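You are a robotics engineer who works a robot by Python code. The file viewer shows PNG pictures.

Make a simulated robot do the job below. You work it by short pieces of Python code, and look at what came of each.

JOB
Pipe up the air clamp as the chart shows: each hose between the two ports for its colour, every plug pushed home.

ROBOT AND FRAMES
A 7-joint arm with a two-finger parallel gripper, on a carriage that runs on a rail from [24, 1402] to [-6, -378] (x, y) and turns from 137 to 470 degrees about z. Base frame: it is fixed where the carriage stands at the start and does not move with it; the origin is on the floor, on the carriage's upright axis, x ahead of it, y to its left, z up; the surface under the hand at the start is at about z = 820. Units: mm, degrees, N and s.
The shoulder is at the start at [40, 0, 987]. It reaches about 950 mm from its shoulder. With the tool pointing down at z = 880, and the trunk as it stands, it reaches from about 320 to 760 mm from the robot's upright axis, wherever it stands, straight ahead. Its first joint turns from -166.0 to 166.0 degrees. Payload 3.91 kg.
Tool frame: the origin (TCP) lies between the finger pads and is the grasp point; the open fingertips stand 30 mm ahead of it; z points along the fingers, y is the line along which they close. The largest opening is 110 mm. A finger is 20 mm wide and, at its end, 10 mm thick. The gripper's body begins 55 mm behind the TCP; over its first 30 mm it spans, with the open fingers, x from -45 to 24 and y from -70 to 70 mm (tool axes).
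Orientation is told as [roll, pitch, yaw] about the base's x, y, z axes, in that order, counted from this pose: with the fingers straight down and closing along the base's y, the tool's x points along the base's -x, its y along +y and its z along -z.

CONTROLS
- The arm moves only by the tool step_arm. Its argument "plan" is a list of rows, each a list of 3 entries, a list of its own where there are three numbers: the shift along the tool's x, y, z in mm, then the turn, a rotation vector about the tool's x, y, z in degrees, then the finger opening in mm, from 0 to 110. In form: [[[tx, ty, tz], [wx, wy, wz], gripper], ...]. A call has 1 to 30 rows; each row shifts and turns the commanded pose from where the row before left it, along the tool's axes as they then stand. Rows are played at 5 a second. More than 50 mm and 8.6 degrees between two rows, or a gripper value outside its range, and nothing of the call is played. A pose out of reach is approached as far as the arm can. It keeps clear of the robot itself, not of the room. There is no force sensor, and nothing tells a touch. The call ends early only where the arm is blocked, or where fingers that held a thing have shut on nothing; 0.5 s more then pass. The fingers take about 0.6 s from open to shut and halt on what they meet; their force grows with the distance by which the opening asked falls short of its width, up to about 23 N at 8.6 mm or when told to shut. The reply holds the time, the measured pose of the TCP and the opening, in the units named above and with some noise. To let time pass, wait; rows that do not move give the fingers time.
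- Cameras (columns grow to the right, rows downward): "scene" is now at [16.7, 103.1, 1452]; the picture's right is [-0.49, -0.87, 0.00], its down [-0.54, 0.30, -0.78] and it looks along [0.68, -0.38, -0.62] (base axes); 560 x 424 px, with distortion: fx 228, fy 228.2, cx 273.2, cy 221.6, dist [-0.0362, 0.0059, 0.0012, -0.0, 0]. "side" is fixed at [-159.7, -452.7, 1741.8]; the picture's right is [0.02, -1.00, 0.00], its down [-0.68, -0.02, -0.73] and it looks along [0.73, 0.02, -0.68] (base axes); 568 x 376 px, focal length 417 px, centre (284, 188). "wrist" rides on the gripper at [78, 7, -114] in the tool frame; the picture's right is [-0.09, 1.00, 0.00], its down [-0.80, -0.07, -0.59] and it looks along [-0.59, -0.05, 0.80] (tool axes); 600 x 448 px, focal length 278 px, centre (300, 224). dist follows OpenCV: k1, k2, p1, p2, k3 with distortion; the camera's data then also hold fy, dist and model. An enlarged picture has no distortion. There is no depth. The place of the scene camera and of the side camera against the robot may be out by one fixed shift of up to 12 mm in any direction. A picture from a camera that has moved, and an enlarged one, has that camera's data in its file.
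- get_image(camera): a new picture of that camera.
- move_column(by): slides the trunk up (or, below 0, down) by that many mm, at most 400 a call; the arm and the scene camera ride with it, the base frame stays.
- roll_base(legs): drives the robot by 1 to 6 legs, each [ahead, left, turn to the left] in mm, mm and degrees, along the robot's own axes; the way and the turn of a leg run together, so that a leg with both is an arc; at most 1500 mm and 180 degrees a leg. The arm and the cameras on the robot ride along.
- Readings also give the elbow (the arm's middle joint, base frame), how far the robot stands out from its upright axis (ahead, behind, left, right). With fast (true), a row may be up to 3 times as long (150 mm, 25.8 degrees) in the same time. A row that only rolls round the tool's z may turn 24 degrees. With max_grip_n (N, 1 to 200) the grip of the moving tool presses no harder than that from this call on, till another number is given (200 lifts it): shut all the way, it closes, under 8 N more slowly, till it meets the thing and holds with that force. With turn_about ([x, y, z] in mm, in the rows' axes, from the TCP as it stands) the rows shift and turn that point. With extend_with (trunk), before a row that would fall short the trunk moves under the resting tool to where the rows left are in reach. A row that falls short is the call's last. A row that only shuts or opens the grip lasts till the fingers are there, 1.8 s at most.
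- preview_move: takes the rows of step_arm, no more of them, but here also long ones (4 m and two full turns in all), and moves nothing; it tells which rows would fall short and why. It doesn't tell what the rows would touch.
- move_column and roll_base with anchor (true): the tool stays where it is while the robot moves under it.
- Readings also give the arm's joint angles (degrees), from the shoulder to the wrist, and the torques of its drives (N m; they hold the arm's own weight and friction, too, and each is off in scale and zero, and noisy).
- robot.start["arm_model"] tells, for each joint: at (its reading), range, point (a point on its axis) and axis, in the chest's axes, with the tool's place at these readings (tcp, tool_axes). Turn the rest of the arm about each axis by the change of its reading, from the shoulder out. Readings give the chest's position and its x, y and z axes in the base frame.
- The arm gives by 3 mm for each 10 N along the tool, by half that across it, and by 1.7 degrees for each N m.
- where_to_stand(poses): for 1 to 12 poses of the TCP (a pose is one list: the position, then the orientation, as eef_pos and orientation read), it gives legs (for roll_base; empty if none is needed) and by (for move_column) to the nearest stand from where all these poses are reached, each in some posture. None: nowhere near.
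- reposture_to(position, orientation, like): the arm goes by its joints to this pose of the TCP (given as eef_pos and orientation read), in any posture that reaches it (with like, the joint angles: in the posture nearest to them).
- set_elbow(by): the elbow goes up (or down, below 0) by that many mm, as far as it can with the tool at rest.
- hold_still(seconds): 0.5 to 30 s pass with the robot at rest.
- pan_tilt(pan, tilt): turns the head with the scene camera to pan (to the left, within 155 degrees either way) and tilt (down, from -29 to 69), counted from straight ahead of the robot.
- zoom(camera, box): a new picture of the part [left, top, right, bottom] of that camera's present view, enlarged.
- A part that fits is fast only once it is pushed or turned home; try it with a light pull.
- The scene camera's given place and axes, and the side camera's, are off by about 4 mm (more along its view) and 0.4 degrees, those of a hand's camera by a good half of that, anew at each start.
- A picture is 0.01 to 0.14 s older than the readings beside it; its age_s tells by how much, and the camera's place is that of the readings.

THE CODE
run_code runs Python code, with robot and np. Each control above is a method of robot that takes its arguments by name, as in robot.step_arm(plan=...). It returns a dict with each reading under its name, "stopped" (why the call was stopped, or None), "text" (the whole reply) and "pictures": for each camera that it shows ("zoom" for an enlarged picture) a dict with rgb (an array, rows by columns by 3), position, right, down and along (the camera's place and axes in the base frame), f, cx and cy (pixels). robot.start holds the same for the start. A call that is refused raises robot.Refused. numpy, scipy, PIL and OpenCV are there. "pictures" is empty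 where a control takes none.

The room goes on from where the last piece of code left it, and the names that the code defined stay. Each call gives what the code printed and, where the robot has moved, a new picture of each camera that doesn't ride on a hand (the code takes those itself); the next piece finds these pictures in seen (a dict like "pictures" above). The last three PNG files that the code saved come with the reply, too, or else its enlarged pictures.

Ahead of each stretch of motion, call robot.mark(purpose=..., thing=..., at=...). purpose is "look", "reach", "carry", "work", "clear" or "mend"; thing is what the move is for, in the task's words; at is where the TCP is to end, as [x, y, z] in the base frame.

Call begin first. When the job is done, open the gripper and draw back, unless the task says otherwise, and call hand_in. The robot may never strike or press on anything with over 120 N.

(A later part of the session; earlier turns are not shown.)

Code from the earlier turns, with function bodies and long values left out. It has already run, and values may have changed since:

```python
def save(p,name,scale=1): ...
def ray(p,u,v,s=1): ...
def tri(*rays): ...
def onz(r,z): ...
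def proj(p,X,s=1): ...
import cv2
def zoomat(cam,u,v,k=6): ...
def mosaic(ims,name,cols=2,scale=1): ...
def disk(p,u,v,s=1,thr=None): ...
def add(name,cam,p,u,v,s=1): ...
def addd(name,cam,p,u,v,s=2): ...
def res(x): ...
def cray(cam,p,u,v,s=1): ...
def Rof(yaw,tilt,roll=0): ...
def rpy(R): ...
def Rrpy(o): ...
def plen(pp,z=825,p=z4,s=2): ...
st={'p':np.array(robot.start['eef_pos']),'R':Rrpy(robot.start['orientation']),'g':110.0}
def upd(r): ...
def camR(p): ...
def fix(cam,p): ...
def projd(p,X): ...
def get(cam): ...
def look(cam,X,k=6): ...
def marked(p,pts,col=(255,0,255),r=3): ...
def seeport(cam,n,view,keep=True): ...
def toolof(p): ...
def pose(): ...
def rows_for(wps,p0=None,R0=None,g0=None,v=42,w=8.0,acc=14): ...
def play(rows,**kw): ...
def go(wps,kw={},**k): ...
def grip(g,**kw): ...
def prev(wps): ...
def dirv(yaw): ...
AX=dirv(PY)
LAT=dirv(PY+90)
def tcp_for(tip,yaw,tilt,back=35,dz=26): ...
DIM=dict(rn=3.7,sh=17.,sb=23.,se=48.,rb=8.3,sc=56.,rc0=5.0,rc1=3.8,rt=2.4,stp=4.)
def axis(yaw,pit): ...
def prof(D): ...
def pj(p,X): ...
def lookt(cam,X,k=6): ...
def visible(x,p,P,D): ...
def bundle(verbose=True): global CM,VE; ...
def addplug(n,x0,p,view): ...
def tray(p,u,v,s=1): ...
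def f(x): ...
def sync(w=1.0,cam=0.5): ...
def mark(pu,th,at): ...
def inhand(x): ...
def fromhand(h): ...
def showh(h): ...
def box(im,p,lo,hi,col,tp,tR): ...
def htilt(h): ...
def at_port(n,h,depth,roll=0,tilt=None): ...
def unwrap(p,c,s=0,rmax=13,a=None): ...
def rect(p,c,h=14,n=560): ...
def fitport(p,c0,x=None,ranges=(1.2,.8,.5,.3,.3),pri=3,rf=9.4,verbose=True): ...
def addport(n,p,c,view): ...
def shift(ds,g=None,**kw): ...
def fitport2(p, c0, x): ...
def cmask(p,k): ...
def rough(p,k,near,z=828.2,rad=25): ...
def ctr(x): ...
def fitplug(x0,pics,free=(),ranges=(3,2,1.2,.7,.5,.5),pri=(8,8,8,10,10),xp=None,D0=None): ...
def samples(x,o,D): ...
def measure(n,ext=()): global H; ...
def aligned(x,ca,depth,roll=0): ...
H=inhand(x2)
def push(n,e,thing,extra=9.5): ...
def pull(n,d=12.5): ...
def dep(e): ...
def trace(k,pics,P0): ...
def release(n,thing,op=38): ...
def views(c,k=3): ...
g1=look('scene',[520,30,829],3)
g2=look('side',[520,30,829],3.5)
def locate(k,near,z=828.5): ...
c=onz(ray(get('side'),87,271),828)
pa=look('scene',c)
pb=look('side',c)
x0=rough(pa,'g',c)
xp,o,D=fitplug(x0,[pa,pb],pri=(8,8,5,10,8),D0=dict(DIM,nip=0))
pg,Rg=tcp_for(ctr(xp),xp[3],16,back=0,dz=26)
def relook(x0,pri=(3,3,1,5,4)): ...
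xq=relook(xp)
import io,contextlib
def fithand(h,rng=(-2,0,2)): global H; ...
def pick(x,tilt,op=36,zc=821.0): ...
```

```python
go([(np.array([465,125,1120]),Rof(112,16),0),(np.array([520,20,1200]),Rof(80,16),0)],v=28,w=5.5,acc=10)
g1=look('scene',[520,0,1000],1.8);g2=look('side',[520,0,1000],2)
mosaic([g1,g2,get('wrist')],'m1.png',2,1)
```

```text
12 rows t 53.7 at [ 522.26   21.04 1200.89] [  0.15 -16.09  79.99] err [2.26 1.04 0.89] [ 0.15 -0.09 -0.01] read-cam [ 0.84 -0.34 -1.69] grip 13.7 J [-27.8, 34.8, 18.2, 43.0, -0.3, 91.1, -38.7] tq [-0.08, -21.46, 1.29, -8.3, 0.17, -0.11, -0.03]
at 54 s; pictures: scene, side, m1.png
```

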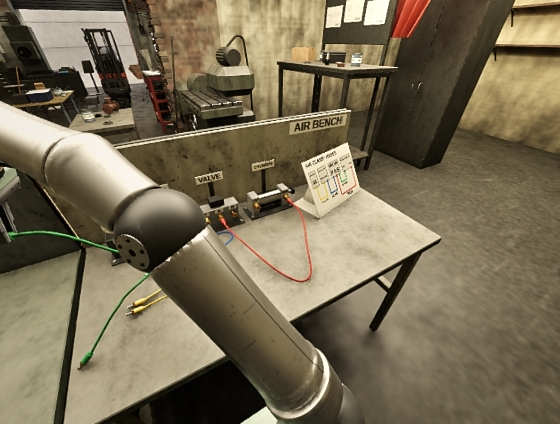

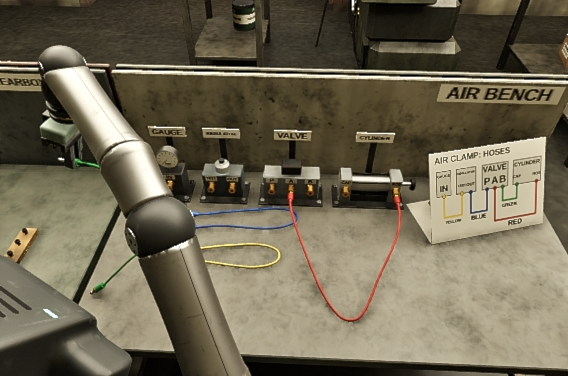

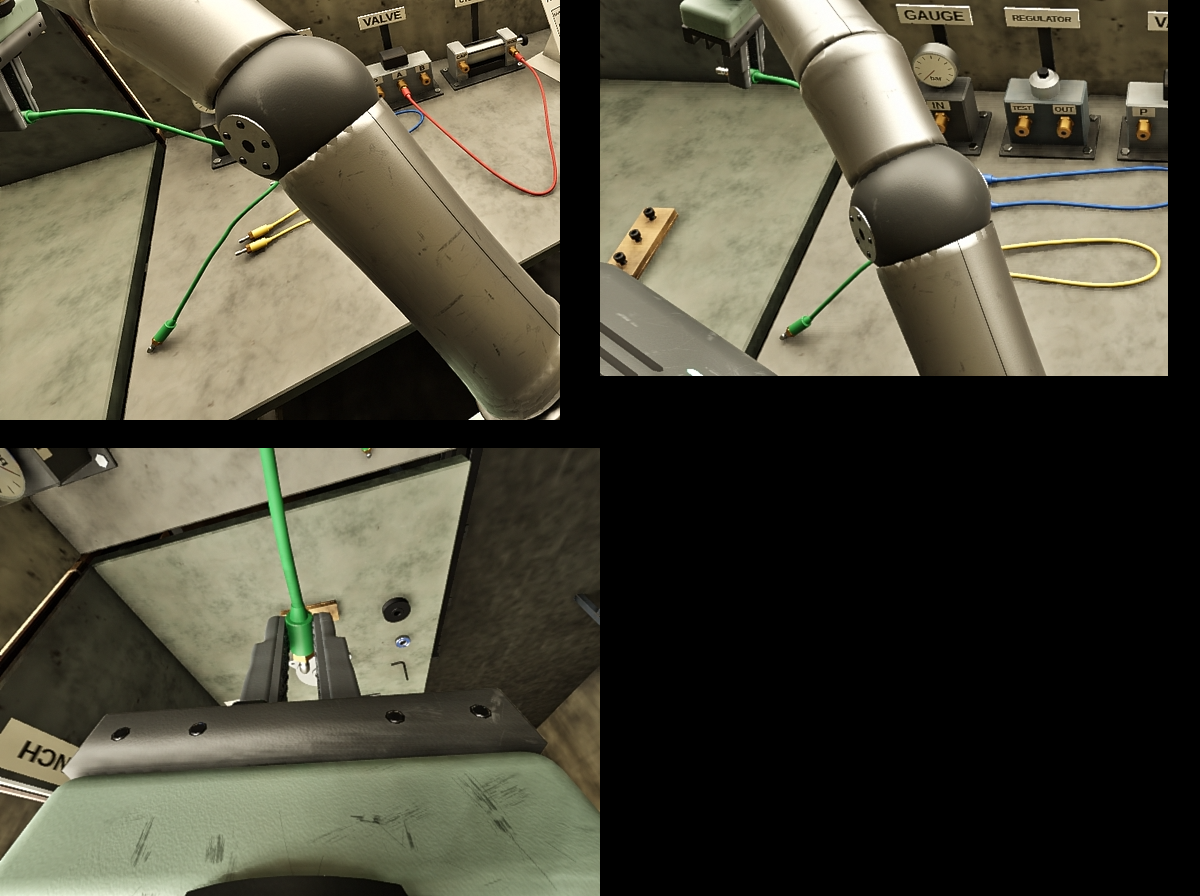

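```python
print(tri(ray(g1,149,351),ray(g2,181,337)),tri(ray(g1,174,319),ray(g2,211,317)),tri(ray(g1,149,351),ray(get('wrist'),369,456-448)))
def epi(pa,ua,pb,pts):
    return min([tri(ray(pa,*ua),ray(pb,*(np.array(a)+(np.array(b)-a)*t))) for a,b in zip(pts,pts[1:]) for t in np.linspace(0,1,20)],key=lambda r:r[1][0])
print(epi(g2,(270,263),g1,[(174,319),(205,262),(235,221),(277,184)]))
x=fithand(H,(0,))
```

```text
(array([422.92,  62.89, 823.59]), [0.8, 0.8]) (array([442.14,  25.82, 841.72]), [0.4, 0.4]) (array([423.5 ,  64.2 , 821.49]), [0.8, 0.8])
(array([ 292.08, -169.44, 1153.04]), [0.0, 0.0])
plug [ 528.54   61.29 1176.33   80.22    1.44] sd [0.06 0.17 0.14 0.06 0.13] cost 5.2 [63] {}

in hand tip [-32.33   0.72  34.89] ctr [ 0.57  0.61 26.29] tilt 14.65 side 0.19
at 54 s; pictures: m0.png
```

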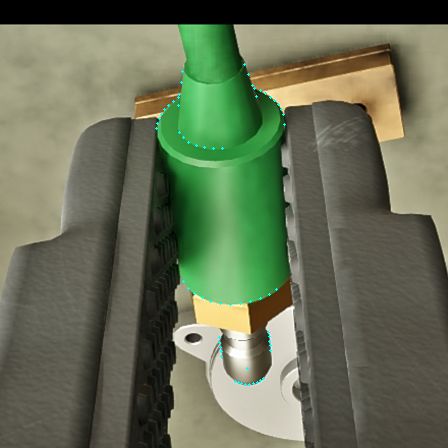

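```python
mark('carry','green hose plug to valve port B',at_port('B',H,-12)[0])
go([(np.array([490,-330,1235]),Rof(48,15),0),(np.array([545,-640,1245]),Rof(-12,15),0)],v=32,w=5.5,acc=8)
g1=look('scene',[500,-600,950],1.8);g2=look('side',[500,-600,950],2)
mosaic([g1,g2,get('wrist')],'m1.png',2,1)
```

```text
27 rows t 59.5 at [ 544.74 -639.39 1243.78] [ -0.03 -15.16 -12.12] err [-0.26  0.61 -1.22] [-0.03 -0.16 -0.12] read-cam [ 1.26  1.19 -0.78] grip 13.7 J [21.0, 23.3, -13.3, 53.6, 10.6, 89.5, -19.5] tq [-0.23, -18.94, -0.91, -8.1, 0.07, -0.32, -0.05]
at 60 s; pictures: scene, side, m1.png
```

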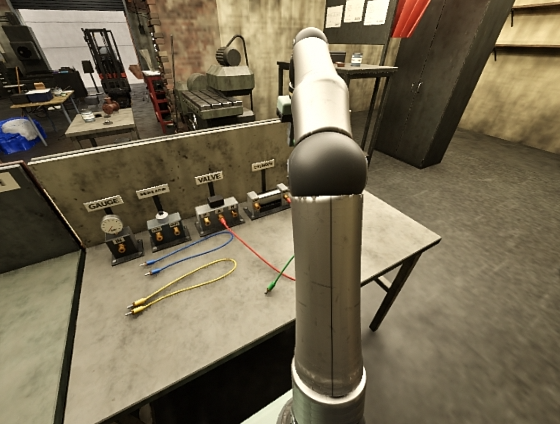

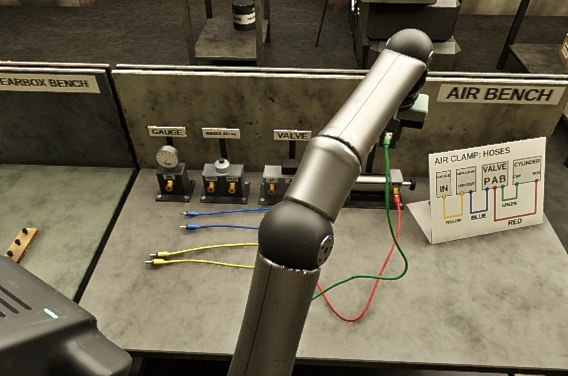

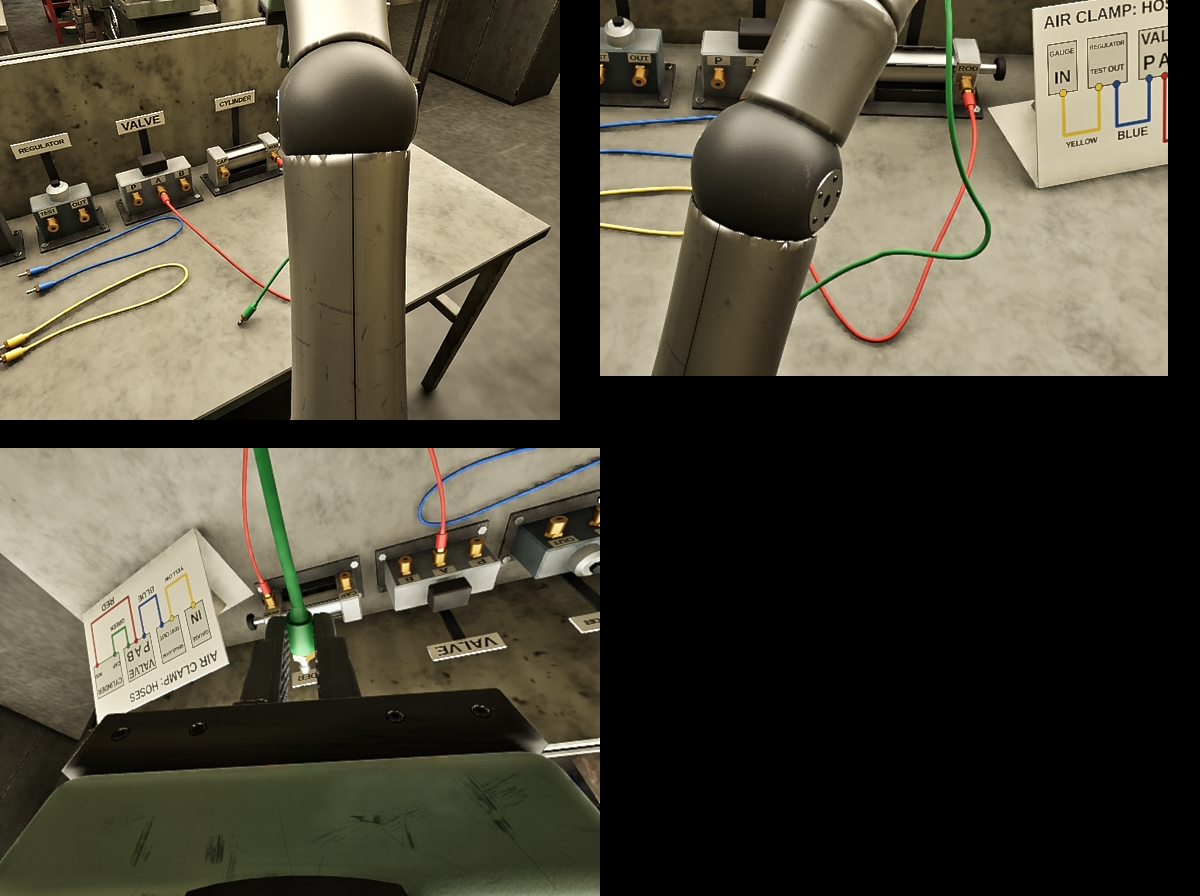

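```python
go([(np.array([565,-680,1320]),Rof(-22,15),0)],v=14,w=3,acc=8)
g1=look('scene',[500,-600,950],1.8);g2=look('side',[500,-600,950],2)
mosaic([g1,g2,get('wrist')],'m1.png',2,1)
```

```text
8 rows t 61.7 at [ 556.6  -667.52 1291.61] [  0.02 -14.85 -18.87] err [ -8.4   12.48 -28.39] [0.02 0.15 3.13] read-cam [ 1.2   0.12 -0.21] grip 13.7 J [28.4, 43.7, -15.9, 8.0, 17.7, 114.0, -10.8] tq [0.14, -22.82, 3.29, -5.99, -1.23, -0.1, 0.0]
STOP time_s: 61.7
eef_pos: [557.8, -667.4, 1291.4]
orientation: [0.1, -14.9, -18.6]
gripper_width: 13.7
joint angles: [28.4, 43.7, -15.9, 8.0, 17.7, 114.0, -10.8]
joint torques: [0.14, -22.82, 3.29, -5.99, -1.23, -0.1, 0.0]
elbow: [283.5, -521.8, 1236.6]
out of reach, approached as far as the arm can: row 6 (row 6: joint 6 at its end (1 is at the shoulder); short by 14.0 mm and 1.0 degrees)
joints allow a turn about the tool's z of: [180.0, -160.0]
trunk travel left (down, up): [-432.0, 158.0]
robot x, y, heading: [-4.7, -376.6, -0.6]
stands out: [597.0, 209.0, 1988.0, 346.0]
chest position: [-6.3, -375.2, 987.9]
chest axes: [[1.0, -0.0042, 0.0], [0.0042, 1.0, 0.0001], [0.0, -0.0001, 1.0]]
head pan, tilt: [-29.1, 38.5]
Traceback (most recent call last):
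  File "code47", line 2, in <module>
    go([(np.array([565,-680,1320]),Rof(-22,15),0)],v=14,w=3,acc=8)
    ~~^^^^^^^^^^^^^^^^^^^^^^^^^^^^^^^^^^^^^^^^^^^^^^^^^^^^^^^^^^^^
  File "code13", line 57, in go
    def go(wps,kw={},**k): return play(rows_for(wps,**k),**kw)
                                  ~~~~^^^^^^^^^^^^^^^^^^^^^^^^
  File "code13", line 55, in play
    if r['stopped'] or np.linalg.norm(p-st['p'])>12: print('STOP',r['text']);raise RuntimeError('stopped')
                                                                             ^^^^^^^^^^^^^^^^^^^^^^^^^^^^^
RuntimeError: stopped
at 62 s; pictures: scene, side
```

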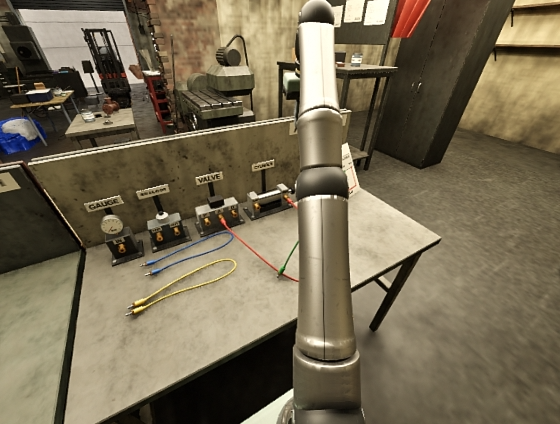

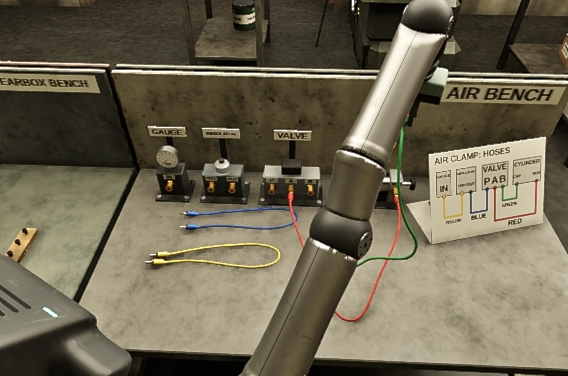

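```python
r=robot.move_column(by=50);upd(r);sync();print(r['text'])
g1=look('scene',[480,-600,900],2.5);g2=look('side',[480,-600,900],2.5)
mosaic([g1,g2,get('wrist')],'m1.png',2,1)
```

```text
time_s: 62.9
eef_pos: [557.5, -667.8, 1341.1]
orientation: [0.1, -14.9, -18.6]
gripper_width: 13.7
joint angles: [28.5, 43.1, -14.0, 9.1, 15.7, 113.4, -10.9]
joint torques: [-0.35, -23.27, -0.86, -6.05, -0.01, -0.19, -0.02]
elbow: [281.0, -519.6, 1291.6]
trunk travel left (down, up): [-482.0, 108.0]
robot x, y, heading: [-4.7, -376.6, -0.6]
stands out: [597.0, 209.0, 1988.0, 346.0]
chest position: [-4.7, -375.2, 1035.8]
chest axes: [[1.0, -0.0042, -0.0002], [0.0042, 1.0, 0.0], [0.0002, 0.0, 1.0]]
head pan, tilt: [-29.1, 38.5]
at 63 s; pictures: scene, side, m1.png
```

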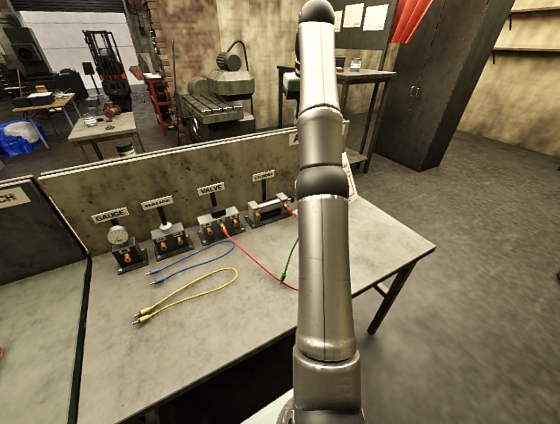

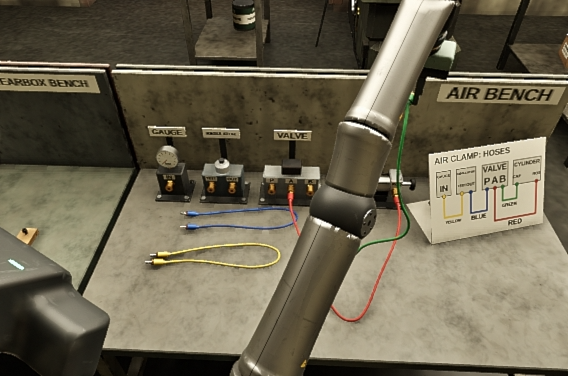

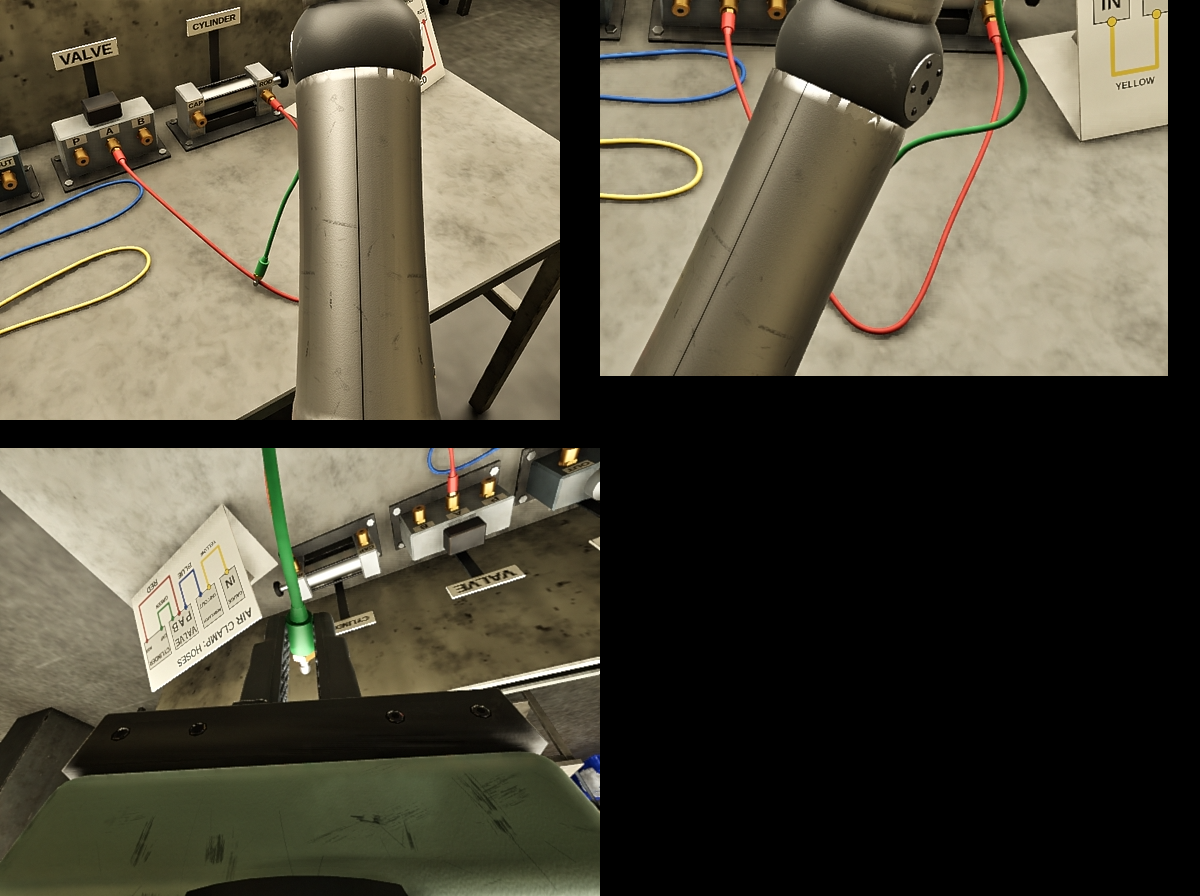

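```python
pp,Rp=at_port('CAP',H,-15)
mark('carry','green hose plug to cylinder CAP port',pp)
wp=[(np.array([585,-650,1120]),Rof(-10,15),0),(pp+[-40,-6,35],Rof(-2,htilt(H)),0),(pp,Rp,0)]
prev(wp)
go(wp,v=32,acc=10)
fithand(H,(-1,0,1));e,x,pa,ca=measure('CAP')
```

```text
every row is in reach
18 rows t 66.9 at [ 690.3  -603.2   907.31] [ -0.17 -14.39  -1.08] err [-1.94  1.81  1.07] [-0.17  0.26 -0.15] read-cam [-0.4  -0.8  -1.31] grip 13.7 J [16.2, 50.4, -7.3, 69.5, 14.0, 47.4, -27.7] tq [-0.3, -26.71, -1.07, -8.0, 0.17, -0.29, 0.09]
plug [ 730.6  -603.27  881.56   -0.81   -0.02] sd [0.18 0.04 0.14 0.07 0.16] cost 12.8 [65] {}

in hand tip [-32.63   0.79  34.95] ctr [ 0.3   0.6  26.49] tilt 14.41 side 0.32
plug [ 730.68 -603.27  881.57   -0.79    0.17] sd [0.19 0.05 0.15 0.07 0.18] cost 14.0 [66] {}
in hand tip [-32.71   0.8   34.96] ctr [ 0.25  0.6  26.6 ] tilt 14.22 side 0.34
port [ 747.38 -604.42  880.74] [0.03 0.76 0.08] sd [0.48 0.06 0.33] 50
TIP-PORT (ax,lat,up) [-16.71   0.88   0.84] depth -15.6
at 67 s; pictures: scene, side, m0.png, m1.png
```

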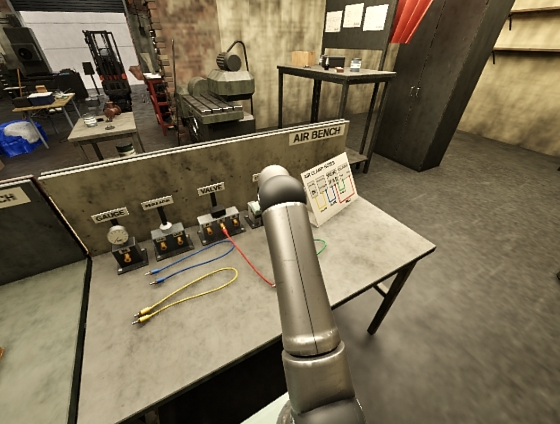

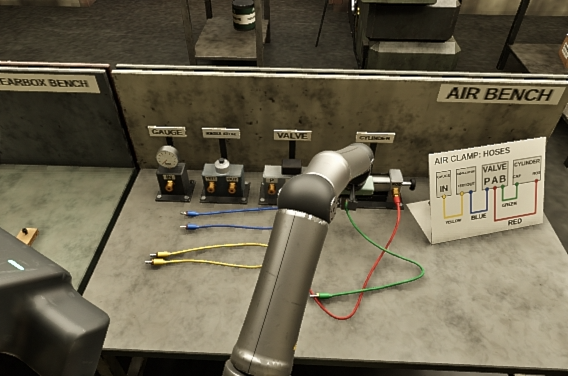

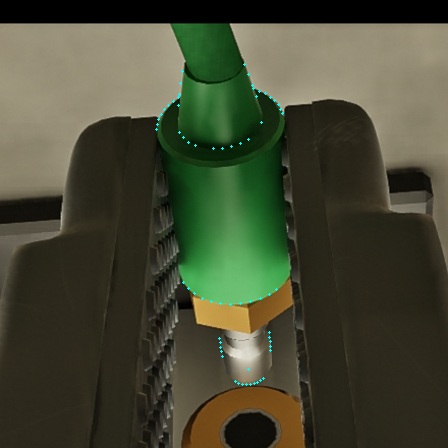

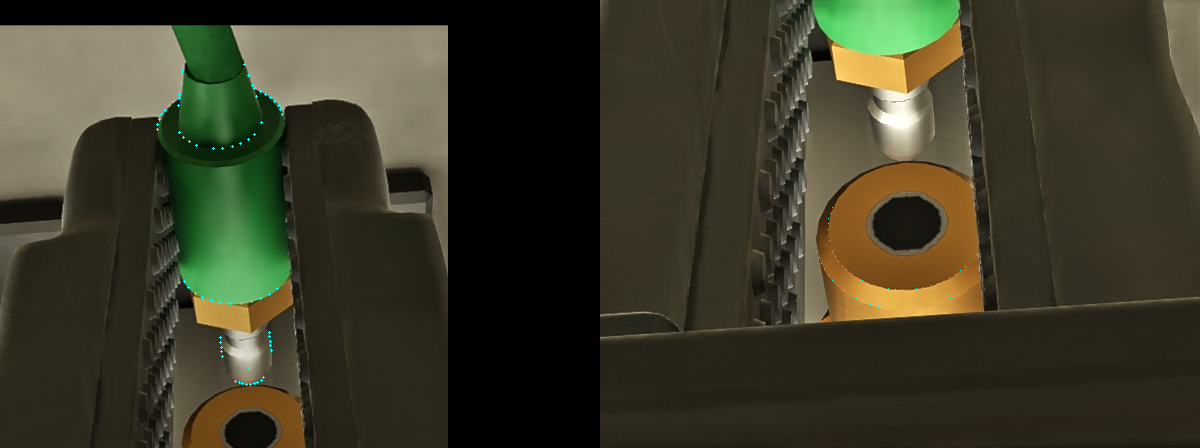

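```python
def fitport2(p,c0,x):
    old=cv2.matchTemplate;e=x[:3]-c0
    ins=e@AX>2
    def fake(a,b,m):
        s=np.zeros((60,60),np.float32);s[int(round(29.5-5*e[2]*ins*.7)),int(round(29.5-5*(e@LAT)*ins))]=1;return s
    cv2.matchTemplate=fake
    try: return fitport(p,c0,x,pri=1.0)
    finally: cv2.matchTemplate=old
i1,e1=push('CAP',e,'green hose plug into cylinder CAP port')
if dep(e1)>14.3:
    i2,e2=pull('CAP',12);mosaic([i1,i2],'m1.png',2,1)
```

```text
8 rows t 68.9 at [ 725.49 -604.73  906.65] [  0.46 -13.17  -1.1 ] err [-8.95  1.84  1.25] [ 0.46  1.48 -0.17] read-cam [ 0.01 -0.77 -1.75] grip 13.9 J [16.0, 57.6, -7.6, 55.6, 13.4, 55.5, -25.2] tq [-2.49, -28.24, 0.68, -15.17, 1.23, -5.46, 0.05]
plug [ 764.09 -604.58  880.32   -0.91   -0.28] sd [0.15 0.14 0.17 0.18 0.21] cost 22.0 [50] {}
in hand tip [-31.57   0.62  34.45] ctr [ 1.5   0.57 26.54] tilt 13.45 side 0.08
port [ 747.07 -604.06  881.62] [-0.27  1.12  0.96] sd [0.66 0.06 0.58] 37
TIP-PORT (ax,lat,up) [17.02 -0.25 -1.3 ] depth 15.3
2 rows t 69.6 at [ 723.61 -605.16  904.49] [ -0.01 -14.89  -1.06] err [ 1.17  1.22 -0.91] [-0.01 -0.24 -0.13] read-cam [ 1.49 -0.24 -0.69] grip 13.7 J [16.1, 55.8, -7.2, 59.2, 13.7, 51.8, -25.9] tq [0.49, -27.12, -1.06, -7.11, -0.06, 0.9, 0.0]
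plug [ 762.64 -605.24  879.71   -0.93    1.73] sd [0.15 0.12 0.15 0.16 0.17] cost 8.4 [51] {}
in hand tip [-31.35   0.65  33.98] ctr [ 1.75  0.57 26.24] tilt 13.16 side 0.14
port [ 745.96 -604.8   880.43] [-1.39  0.38 -0.23] sd [0.68 0.07 0.56] 37
TIP-PORT (ax,lat,up) [16.69 -0.17 -0.72] depth 15.7
at 70 s; pictures: scene, side, m1.png
```

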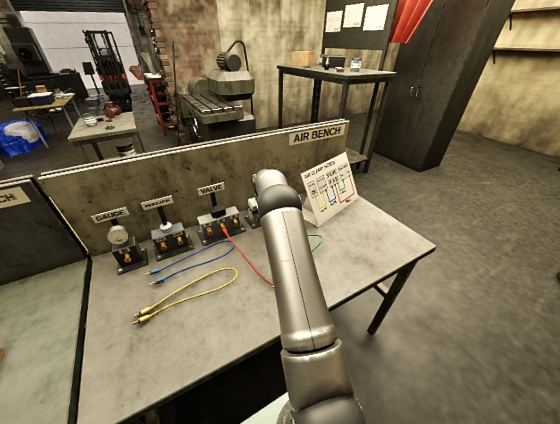

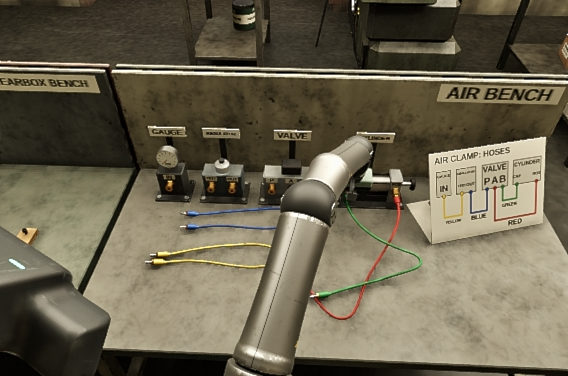

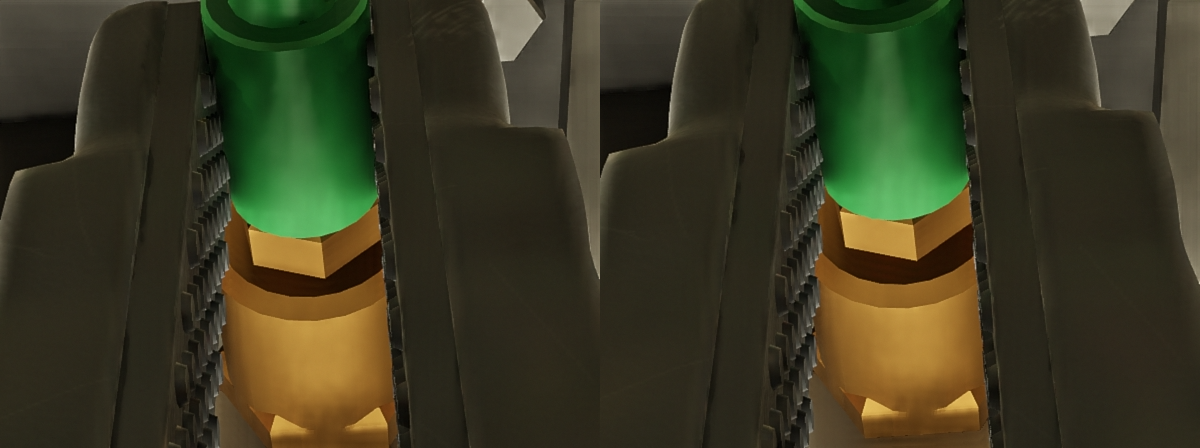

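```python
rel=release('CAP','green hose plug in CAP port')
c=onz(ray(get('side'),323,295),828);pb=look('side',c);x0=rough(pb,'g',c);print(x0)
xp,o,D=fitplug(x0,[pb],pri=(5,5,.5,10,2),D0=dict(DIM,nip=0));print(ctr(xp))
mosaic([rel,pb]+o,'m1.png',3,1)
pg,Rg=tcp_for(ctr(xp),xp[3],16,back=0,dz=26);prev([(pg-45*Rg[:,2],Rg,38),(pg,Rg,38)])
```

```text
1 rows t 70.1 at [ 721.78 -606.9   903.36] [ -0.02 -14.93  -1.02] err [-0.66 -0.52 -2.04] [-0.02 -0.28 -0.09] read-cam [1.12 0.3  0.34] grip 37.8 J [16.2, 55.4, -7.2, 60.0, 13.7, 51.4, -26.1] tq [-0.02, -26.96, -0.85, -8.67, 0.04, -0.18, 0.07]
plug [ 762.9  -605.8   879.06   -0.44    1.01] sd [0.15 0.06 0.13 0.09 0.18] cost 10.7 [80] {}
port [ 747.9  -605.62  878.5 ] [ 0.5  -0.07 -0.56] sd [0.27 0.02 0.21] 75
released: tip-port [15.    0.06  0.56] depth 15.744472080357033
[ 426.77 -497.97  828.2   104.      0.  ]
plug [ 426.05 -495.65  827.12  101.89   -1.93] sd [0.64 0.15 0.91 0.84 1.25] cost 9.7 [62] {}
[ 433.05 -528.9   828.26]
every row is in reach
at 70 s; pictures: scene, side, m1.png
```

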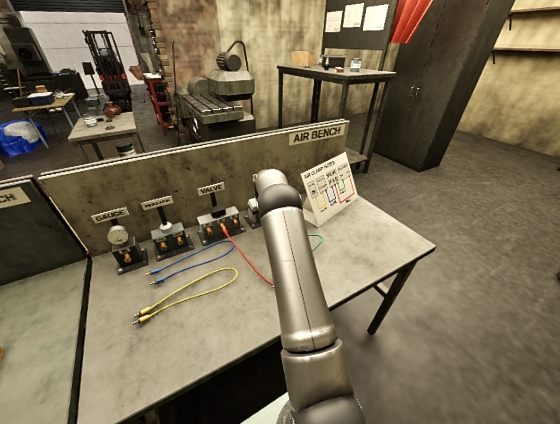

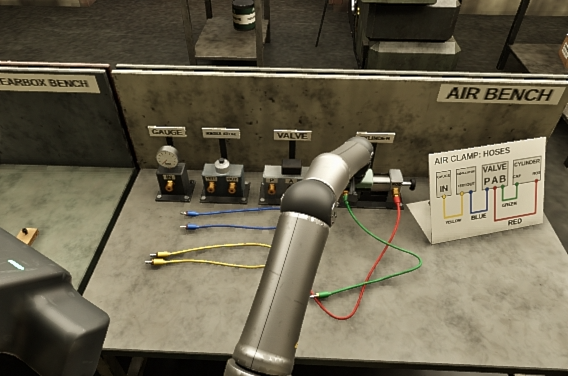

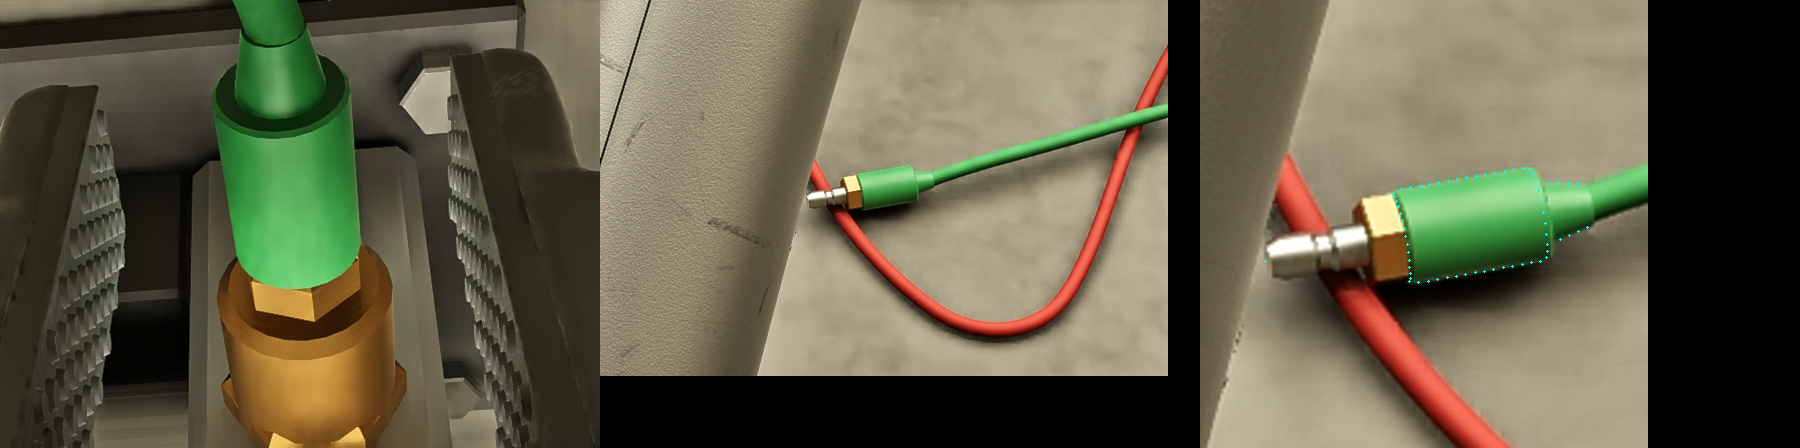

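```python
mark('reach','second green hose plug',pg)
go([(st['p']-55*st['R'][:,2]-10*AX,st['R'],38),(np.array([530,-565,950]),Rof(65,16),30),(pg-42*Rg[:,2],Rg,26)])
xp[4]=2;xp[2]=830
xq=relook(xp,pri=(3,3,1.5,5,5))
```

```text
18 rows t 74.1 at [ 436.34 -545.61  896.33] [  0.25 -16.07 101.86] err [-0.58  1.64  2.7 ] [ 0.25 -0.07 -0.03] read-cam [-0.54 -1.09  0.27] grip 25.7 J [44.5, 30.3, 19.8, 112.3, 3.2, 49.3, -130.9] tq [-0.05, -18.16, 1.83, -5.65, 0.27, 0.14, 0.06]
plug [ 425.03 -496.11  830.12  103.19    0.11] sd [0.07 0.17 0.19 0.1  0.24] cost 16.5 [79] {}
plug [ 425.02 -496.01  830.15  103.2     0.33] sd [0.05 0.18 0.18 0.07 0.15] cost 9.1 [95] {}
ctr [ 432.78 -529.11  829.96]
at 74 s; pictures: scene, side, m1.png
```

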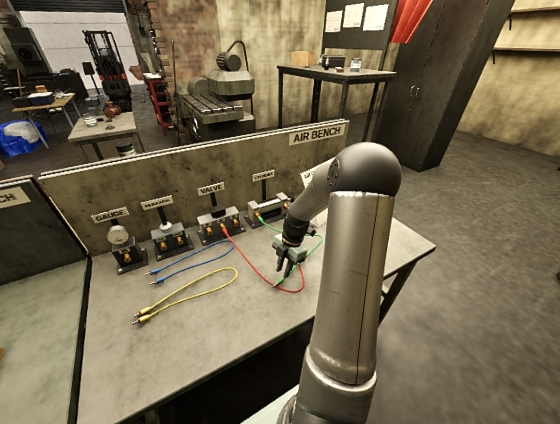

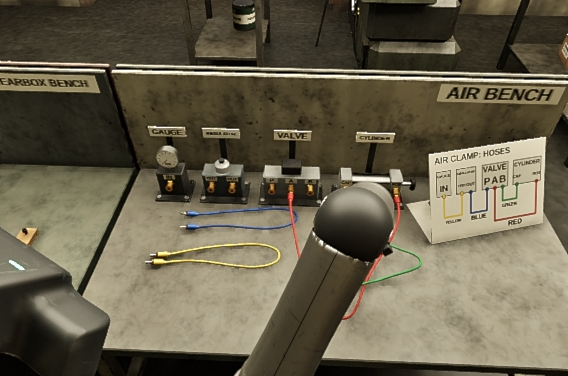

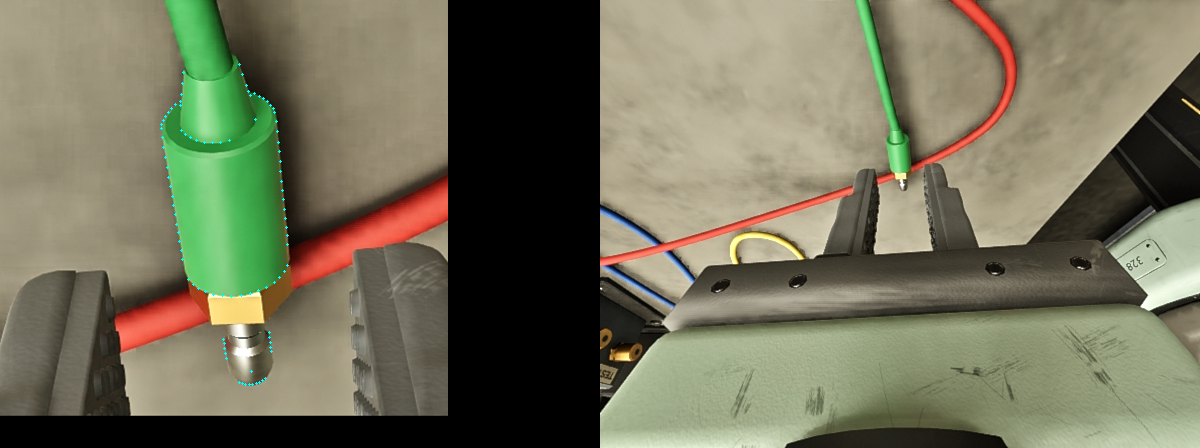

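```python
def pick(x,tilt,op=36,zc=821.0,back=-.5):
    sync(cam=.8)
    c=ctr(x);dz=30.3-(c[2]-zc-10*np.sin(np.radians(tilt)))/np.cos(np.radians(tilt));dz=max(dz,23)
    pg,Rg=tcp_for(c,x[3],tilt,back=back,dz=dz)
    go([(pg,Rg,op)],v=25,acc=12);r=grip(0)
    fithand((Rg.T@(x[:3]-pg),Rg.T@axis(x[3],x[4])))
    assert 12<r['gripper_width']<17
pick(xq,16,op=26,zc=822.3,back=.5)
pp,Rp=at_port('B',H,-15)
mark('carry','green hose plug to valve port B',pp)
go([(st['p']+[15,8,55],Rof(98,16),0),(np.array([560,-500,945]),Rof(35,15),0),(pp+[-40,0,12],Rof(2,htilt(H)),0),(pp,Rp,0)],v=38)
fithand(H,(-1,0,1));e,x,pa,ca=measure('B')
```

```text
4 rows t 75.2 at [ 434.09 -534.4   856.09] [  0.25 -16.1  102.7 ] err [-0.39  1.96  1.91] [ 0.25 -0.1  -0.5 ] read-cam [ 0.61 -1.4  -1.09] grip 25.7 J [43.1, 34.6, 19.3, 113.9, 2.0, 43.6, -130.6] tq [-0.29, -18.83, 1.87, -4.92, 0.17, 0.17, 0.09]
1 rows t 75.8 at [ 434.52 -537.01  856.62] [  0.26 -16.12 103.16] err [ 0.05 -0.66  2.44] [ 0.26 -0.12 -0.04] read-cam [ 0.18  1.21 -1.52] grip 13.9 J [43.1, 34.6, 19.4, 113.8, 1.8, 43.7, -130.9] tq [0.29, -18.32, 1.77, -5.08, 0.18, 0.27, -0.02]
plug [ 424.61 -497.47  831.32  103.02    0.33] sd [0.06 0.18 0.14 0.07 0.14] cost 11.0 [61] {}

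in hand tip [-32.13   0.5   35.62] ctr [ 0.58  0.62 26.37] tilt 15.79 side -0.21
18 rows t 79.9 at [ 692.72 -498.07  907.24] [ -0.42 -15.87  -0.94] err [-0.73 -0.24  1.03] [-0.42 -0.08 -0.01] read-cam [ 0.48  1.47 -1.54] grip 13.9 J [6.0, 45.6, -8.1, 79.1, 12.7, 40.6, -18.9] tq [0.22, -25.14, -0.76, -7.47, 0.13, -0.34, -0.02]
plug [ 733.96 -498.41  881.36   -1.05    0.4 ] sd [0.19 0.05 0.14 0.07 0.15] cost 11.4 [64] {}

in hand tip [-32.59   0.61  36.17] ctr [ 0.17  0.61 27.1 ] tilt 15.47 side 0.0
plug [ 734.21 -498.45  881.16   -1.09    0.53] sd [0.2  0.05 0.15 0.07 0.17] cost 12.1 [64] {}
in hand tip [-32.78   0.57  36.42] ctr [ 0.01  0.6  27.43] tilt 15.34 side -0.04
port [ 748.52 -498.78  880.3 ] [-0.54 -0.54 -0.37] sd [0.5  0.05 0.33] 54
TIP-PORT (ax,lat,up) [-14.32   0.1    0.86] depth -13.1
at 80 s; pictures: scene, side, m0.png, m1.png
```

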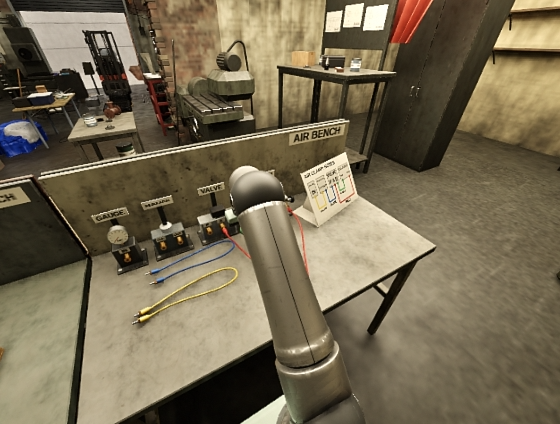

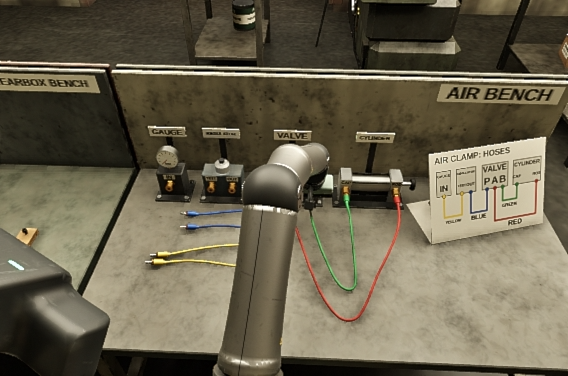

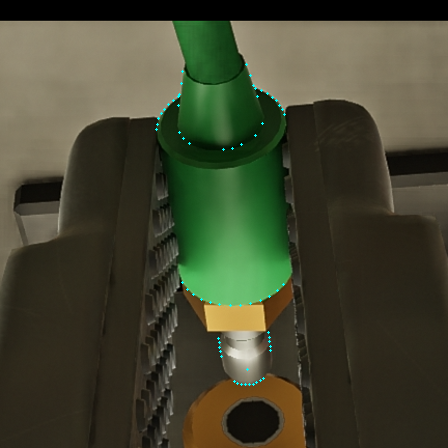

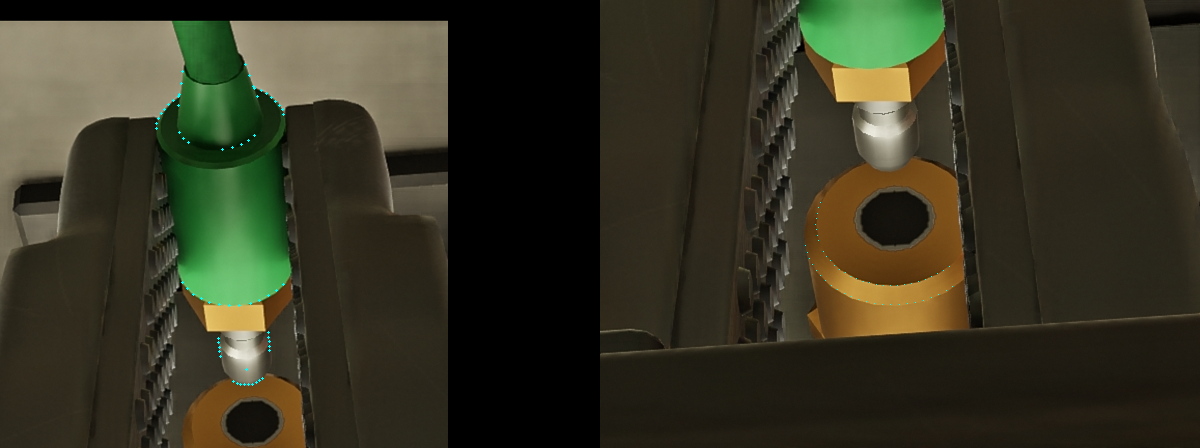

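```python
i1,e1=push('B',e,'green hose plug into valve port B')
if dep(e1)>14.3:
    i2,e2=pull('B',12.5);mosaic([i1,i2],'m1.png',2,1)
xp=locate('b',[703,-145,828]);xn=locate('b',[650,-158,828])
```

```text
8 rows t 81.7 at [ 724.97 -498.54  906.55] [ -0.14 -14.42  -0.98] err [-8.29  0.04  1.2 ] [-0.14  1.37 -0.05] read-cam [-0.17  0.74  0.55] grip 13.9 J [5.9, 51.4, -8.5, 67.9, 12.2, 47.5, -17.0] tq [-1.4, -28.05, -1.0, -15.9, 0.64, -5.3, 0.08]
plug [ 765.57 -498.71  879.72   -1.02   -0.52] sd [0.15 0.12 0.16 0.15 0.23] cost 11.4 [47] {}
in hand tip [-32.64   0.61  36.09] ctr [ 0.21  0.62 27.33] tilt 14.93 side -0.0
port [ 748.36 -498.18  881.12] [-0.71  0.06  0.45] sd [0.66 0.07 0.55] 36
TIP-PORT (ax,lat,up) [17.22 -0.25 -1.4 ] depth 15.2
2 rows t 82.3 at [ 723.27 -498.17  905.48] [ -0.36 -16.27  -0.79] err [2.51 0.21 0.13] [-0.36 -0.49  0.14] read-cam [ 0.03  0.77 -1.18] grip 13.9 J [6.0, 49.9, -8.1, 71.0, 12.5, 44.0, -17.7] tq [1.12, -25.34, -1.83, -4.58, -0.27, 1.74, 0.02]
plug [ 764.61 -498.28  880.2    -0.79    1.67] sd [0.15 0.12 0.15 0.15 0.23] cost 12.4 [50] {}
in hand tip [-32.59   0.67  35.85] ctr [ 0.31  0.62 27.27] tilt 14.61 side 0.08
port [ 748.01 -497.93  880.74] [-1.06  0.31  0.07] sd [0.7  0.07 0.55] 36
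TIP-PORT (ax,lat,up) [16.6  -0.08 -0.55] depth 15.8
plug [ 702.18 -109.93  831.57   88.98    2.19] sd [0.78 0.17 0.79 0.77 0.77] cost 19.2 [72, 76] {}
ctr [ 701.57 -143.9   830.27]
plug [ 646.09 -120.28  832.96   95.13    4.51] sd [0.66 0.17 0.71 0.74 0.77] cost 21.8 [66, 73] {}
ctr [ 649.12 -154.04  830.29]
at 82 s; pictures: scene, side, m1.png, m2.png
```

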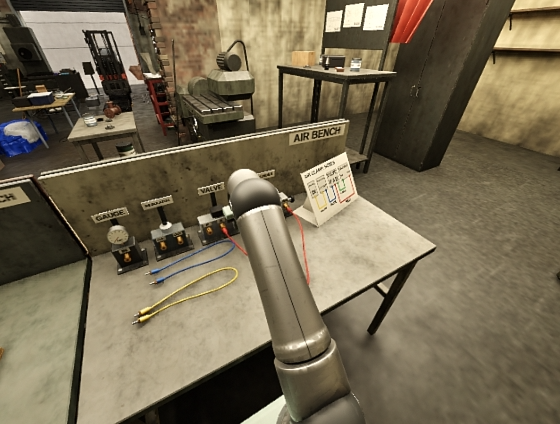

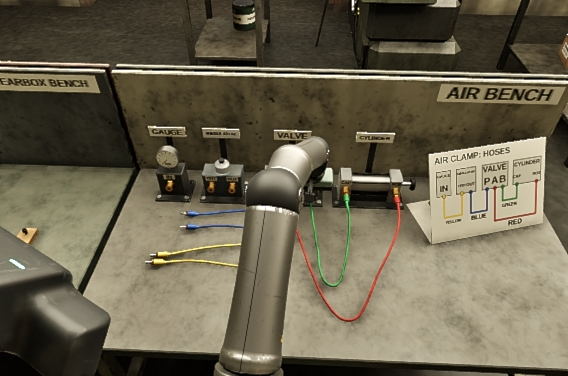

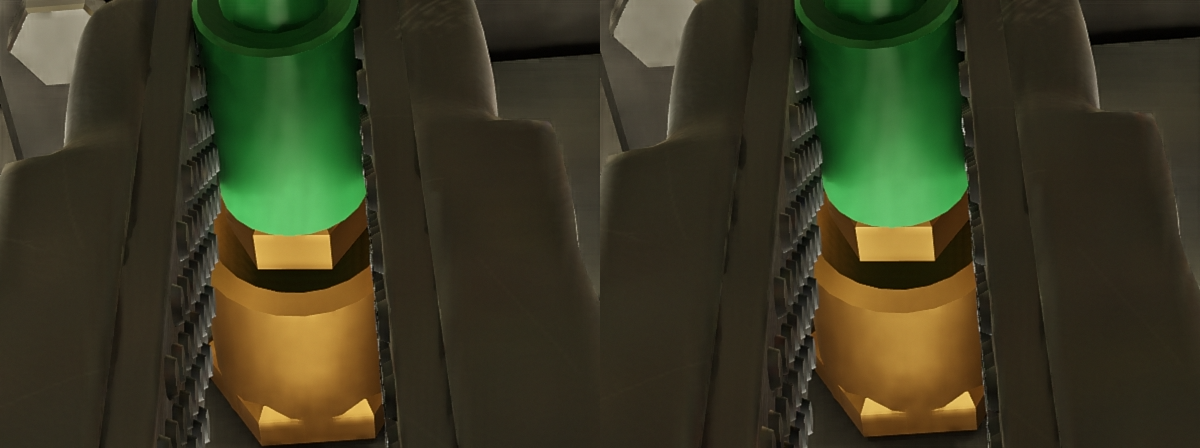

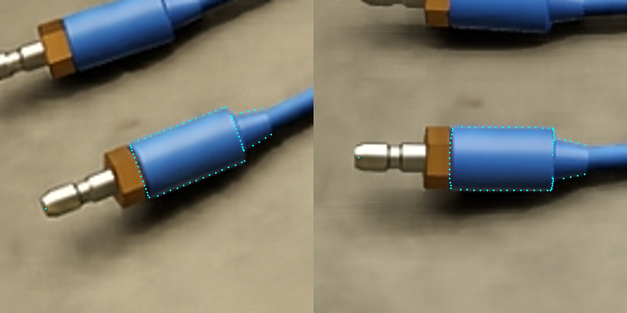

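```python
rel=release('B','green hose plug in valve port B',36)
xp[2]-=1.7;xp[0]+=1.8
pg,Rg=tcp_for(ctr(xp),xp[3],17,back=0,dz=26)
mark('reach','blue hose plug',pg)
wp=[(st['p']-55*st['R'][:,2]-12*AX,st['R'],36),(np.array([670,-310,955]),Rof(55,16),34),(pg-42*Rg[:,2],Rg,32)]
prev(wp);go(wp)
xq=relook(xp)
mosaic([rel,look('scene',pg+[0,0,50],4),look('side',pg+[0,0,50],4)],'m2.png',3,.8)
```

```text
1 rows t 82.9 at [ 719.98 -498.6   904.94] [ -0.12 -15.89  -0.9 ] err [-0.78 -0.22 -0.41] [-0.12 -0.1   0.03] read-cam [-1.08 -0.5   0.26] grip 35.8 J [6.2, 49.7, -8.0, 71.4, 12.6, 44.1, -17.8] tq [-0.32, -25.15, -1.63, -8.3, 0.04, -0.19, 0.05]
plug [ 764.33 -498.32  879.75   -0.84    1.25] sd [0.16 0.06 0.13 0.09 0.17] cost 9.6 [80] {}
port [ 749.36 -498.09  879.19] [ 0.52 -0.03 -0.56] sd [0.34 0.02 0.26] 77
released: tip-port [14.98  0.02  0.56] depth 15.769458389837762
every row is in reach
16 rows t 86.6 at [ 705.82 -162.93  895.04] [ -0.03 -17.18  88.63] err [2.8  0.85 1.43] [-0.03 -0.18 -0.34] read-cam [-1.82  0.13  0.16] grip 33.1 J [-4.8, 59.3, 18.2, 56.2, 1.2, 61.4, -75.8] tq [-0.32, -26.4, 2.08, -7.64, 0.18, 0.0, 0.01]
plug [ 702.22 -110.77  833.31   93.03    6.15] sd [0.07 0.17 0.19 0.1  0.24] cost 17.6 [80] {}
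plug [ 702.21 -110.63  833.34   93.05    6.45] sd [0.04 0.18 0.17 0.06 0.15] cost 11.5 [98] {}
ctr [ 704.01 -144.37  829.52]
at 87 s; pictures: scene, side, m1.png, m2.png
```

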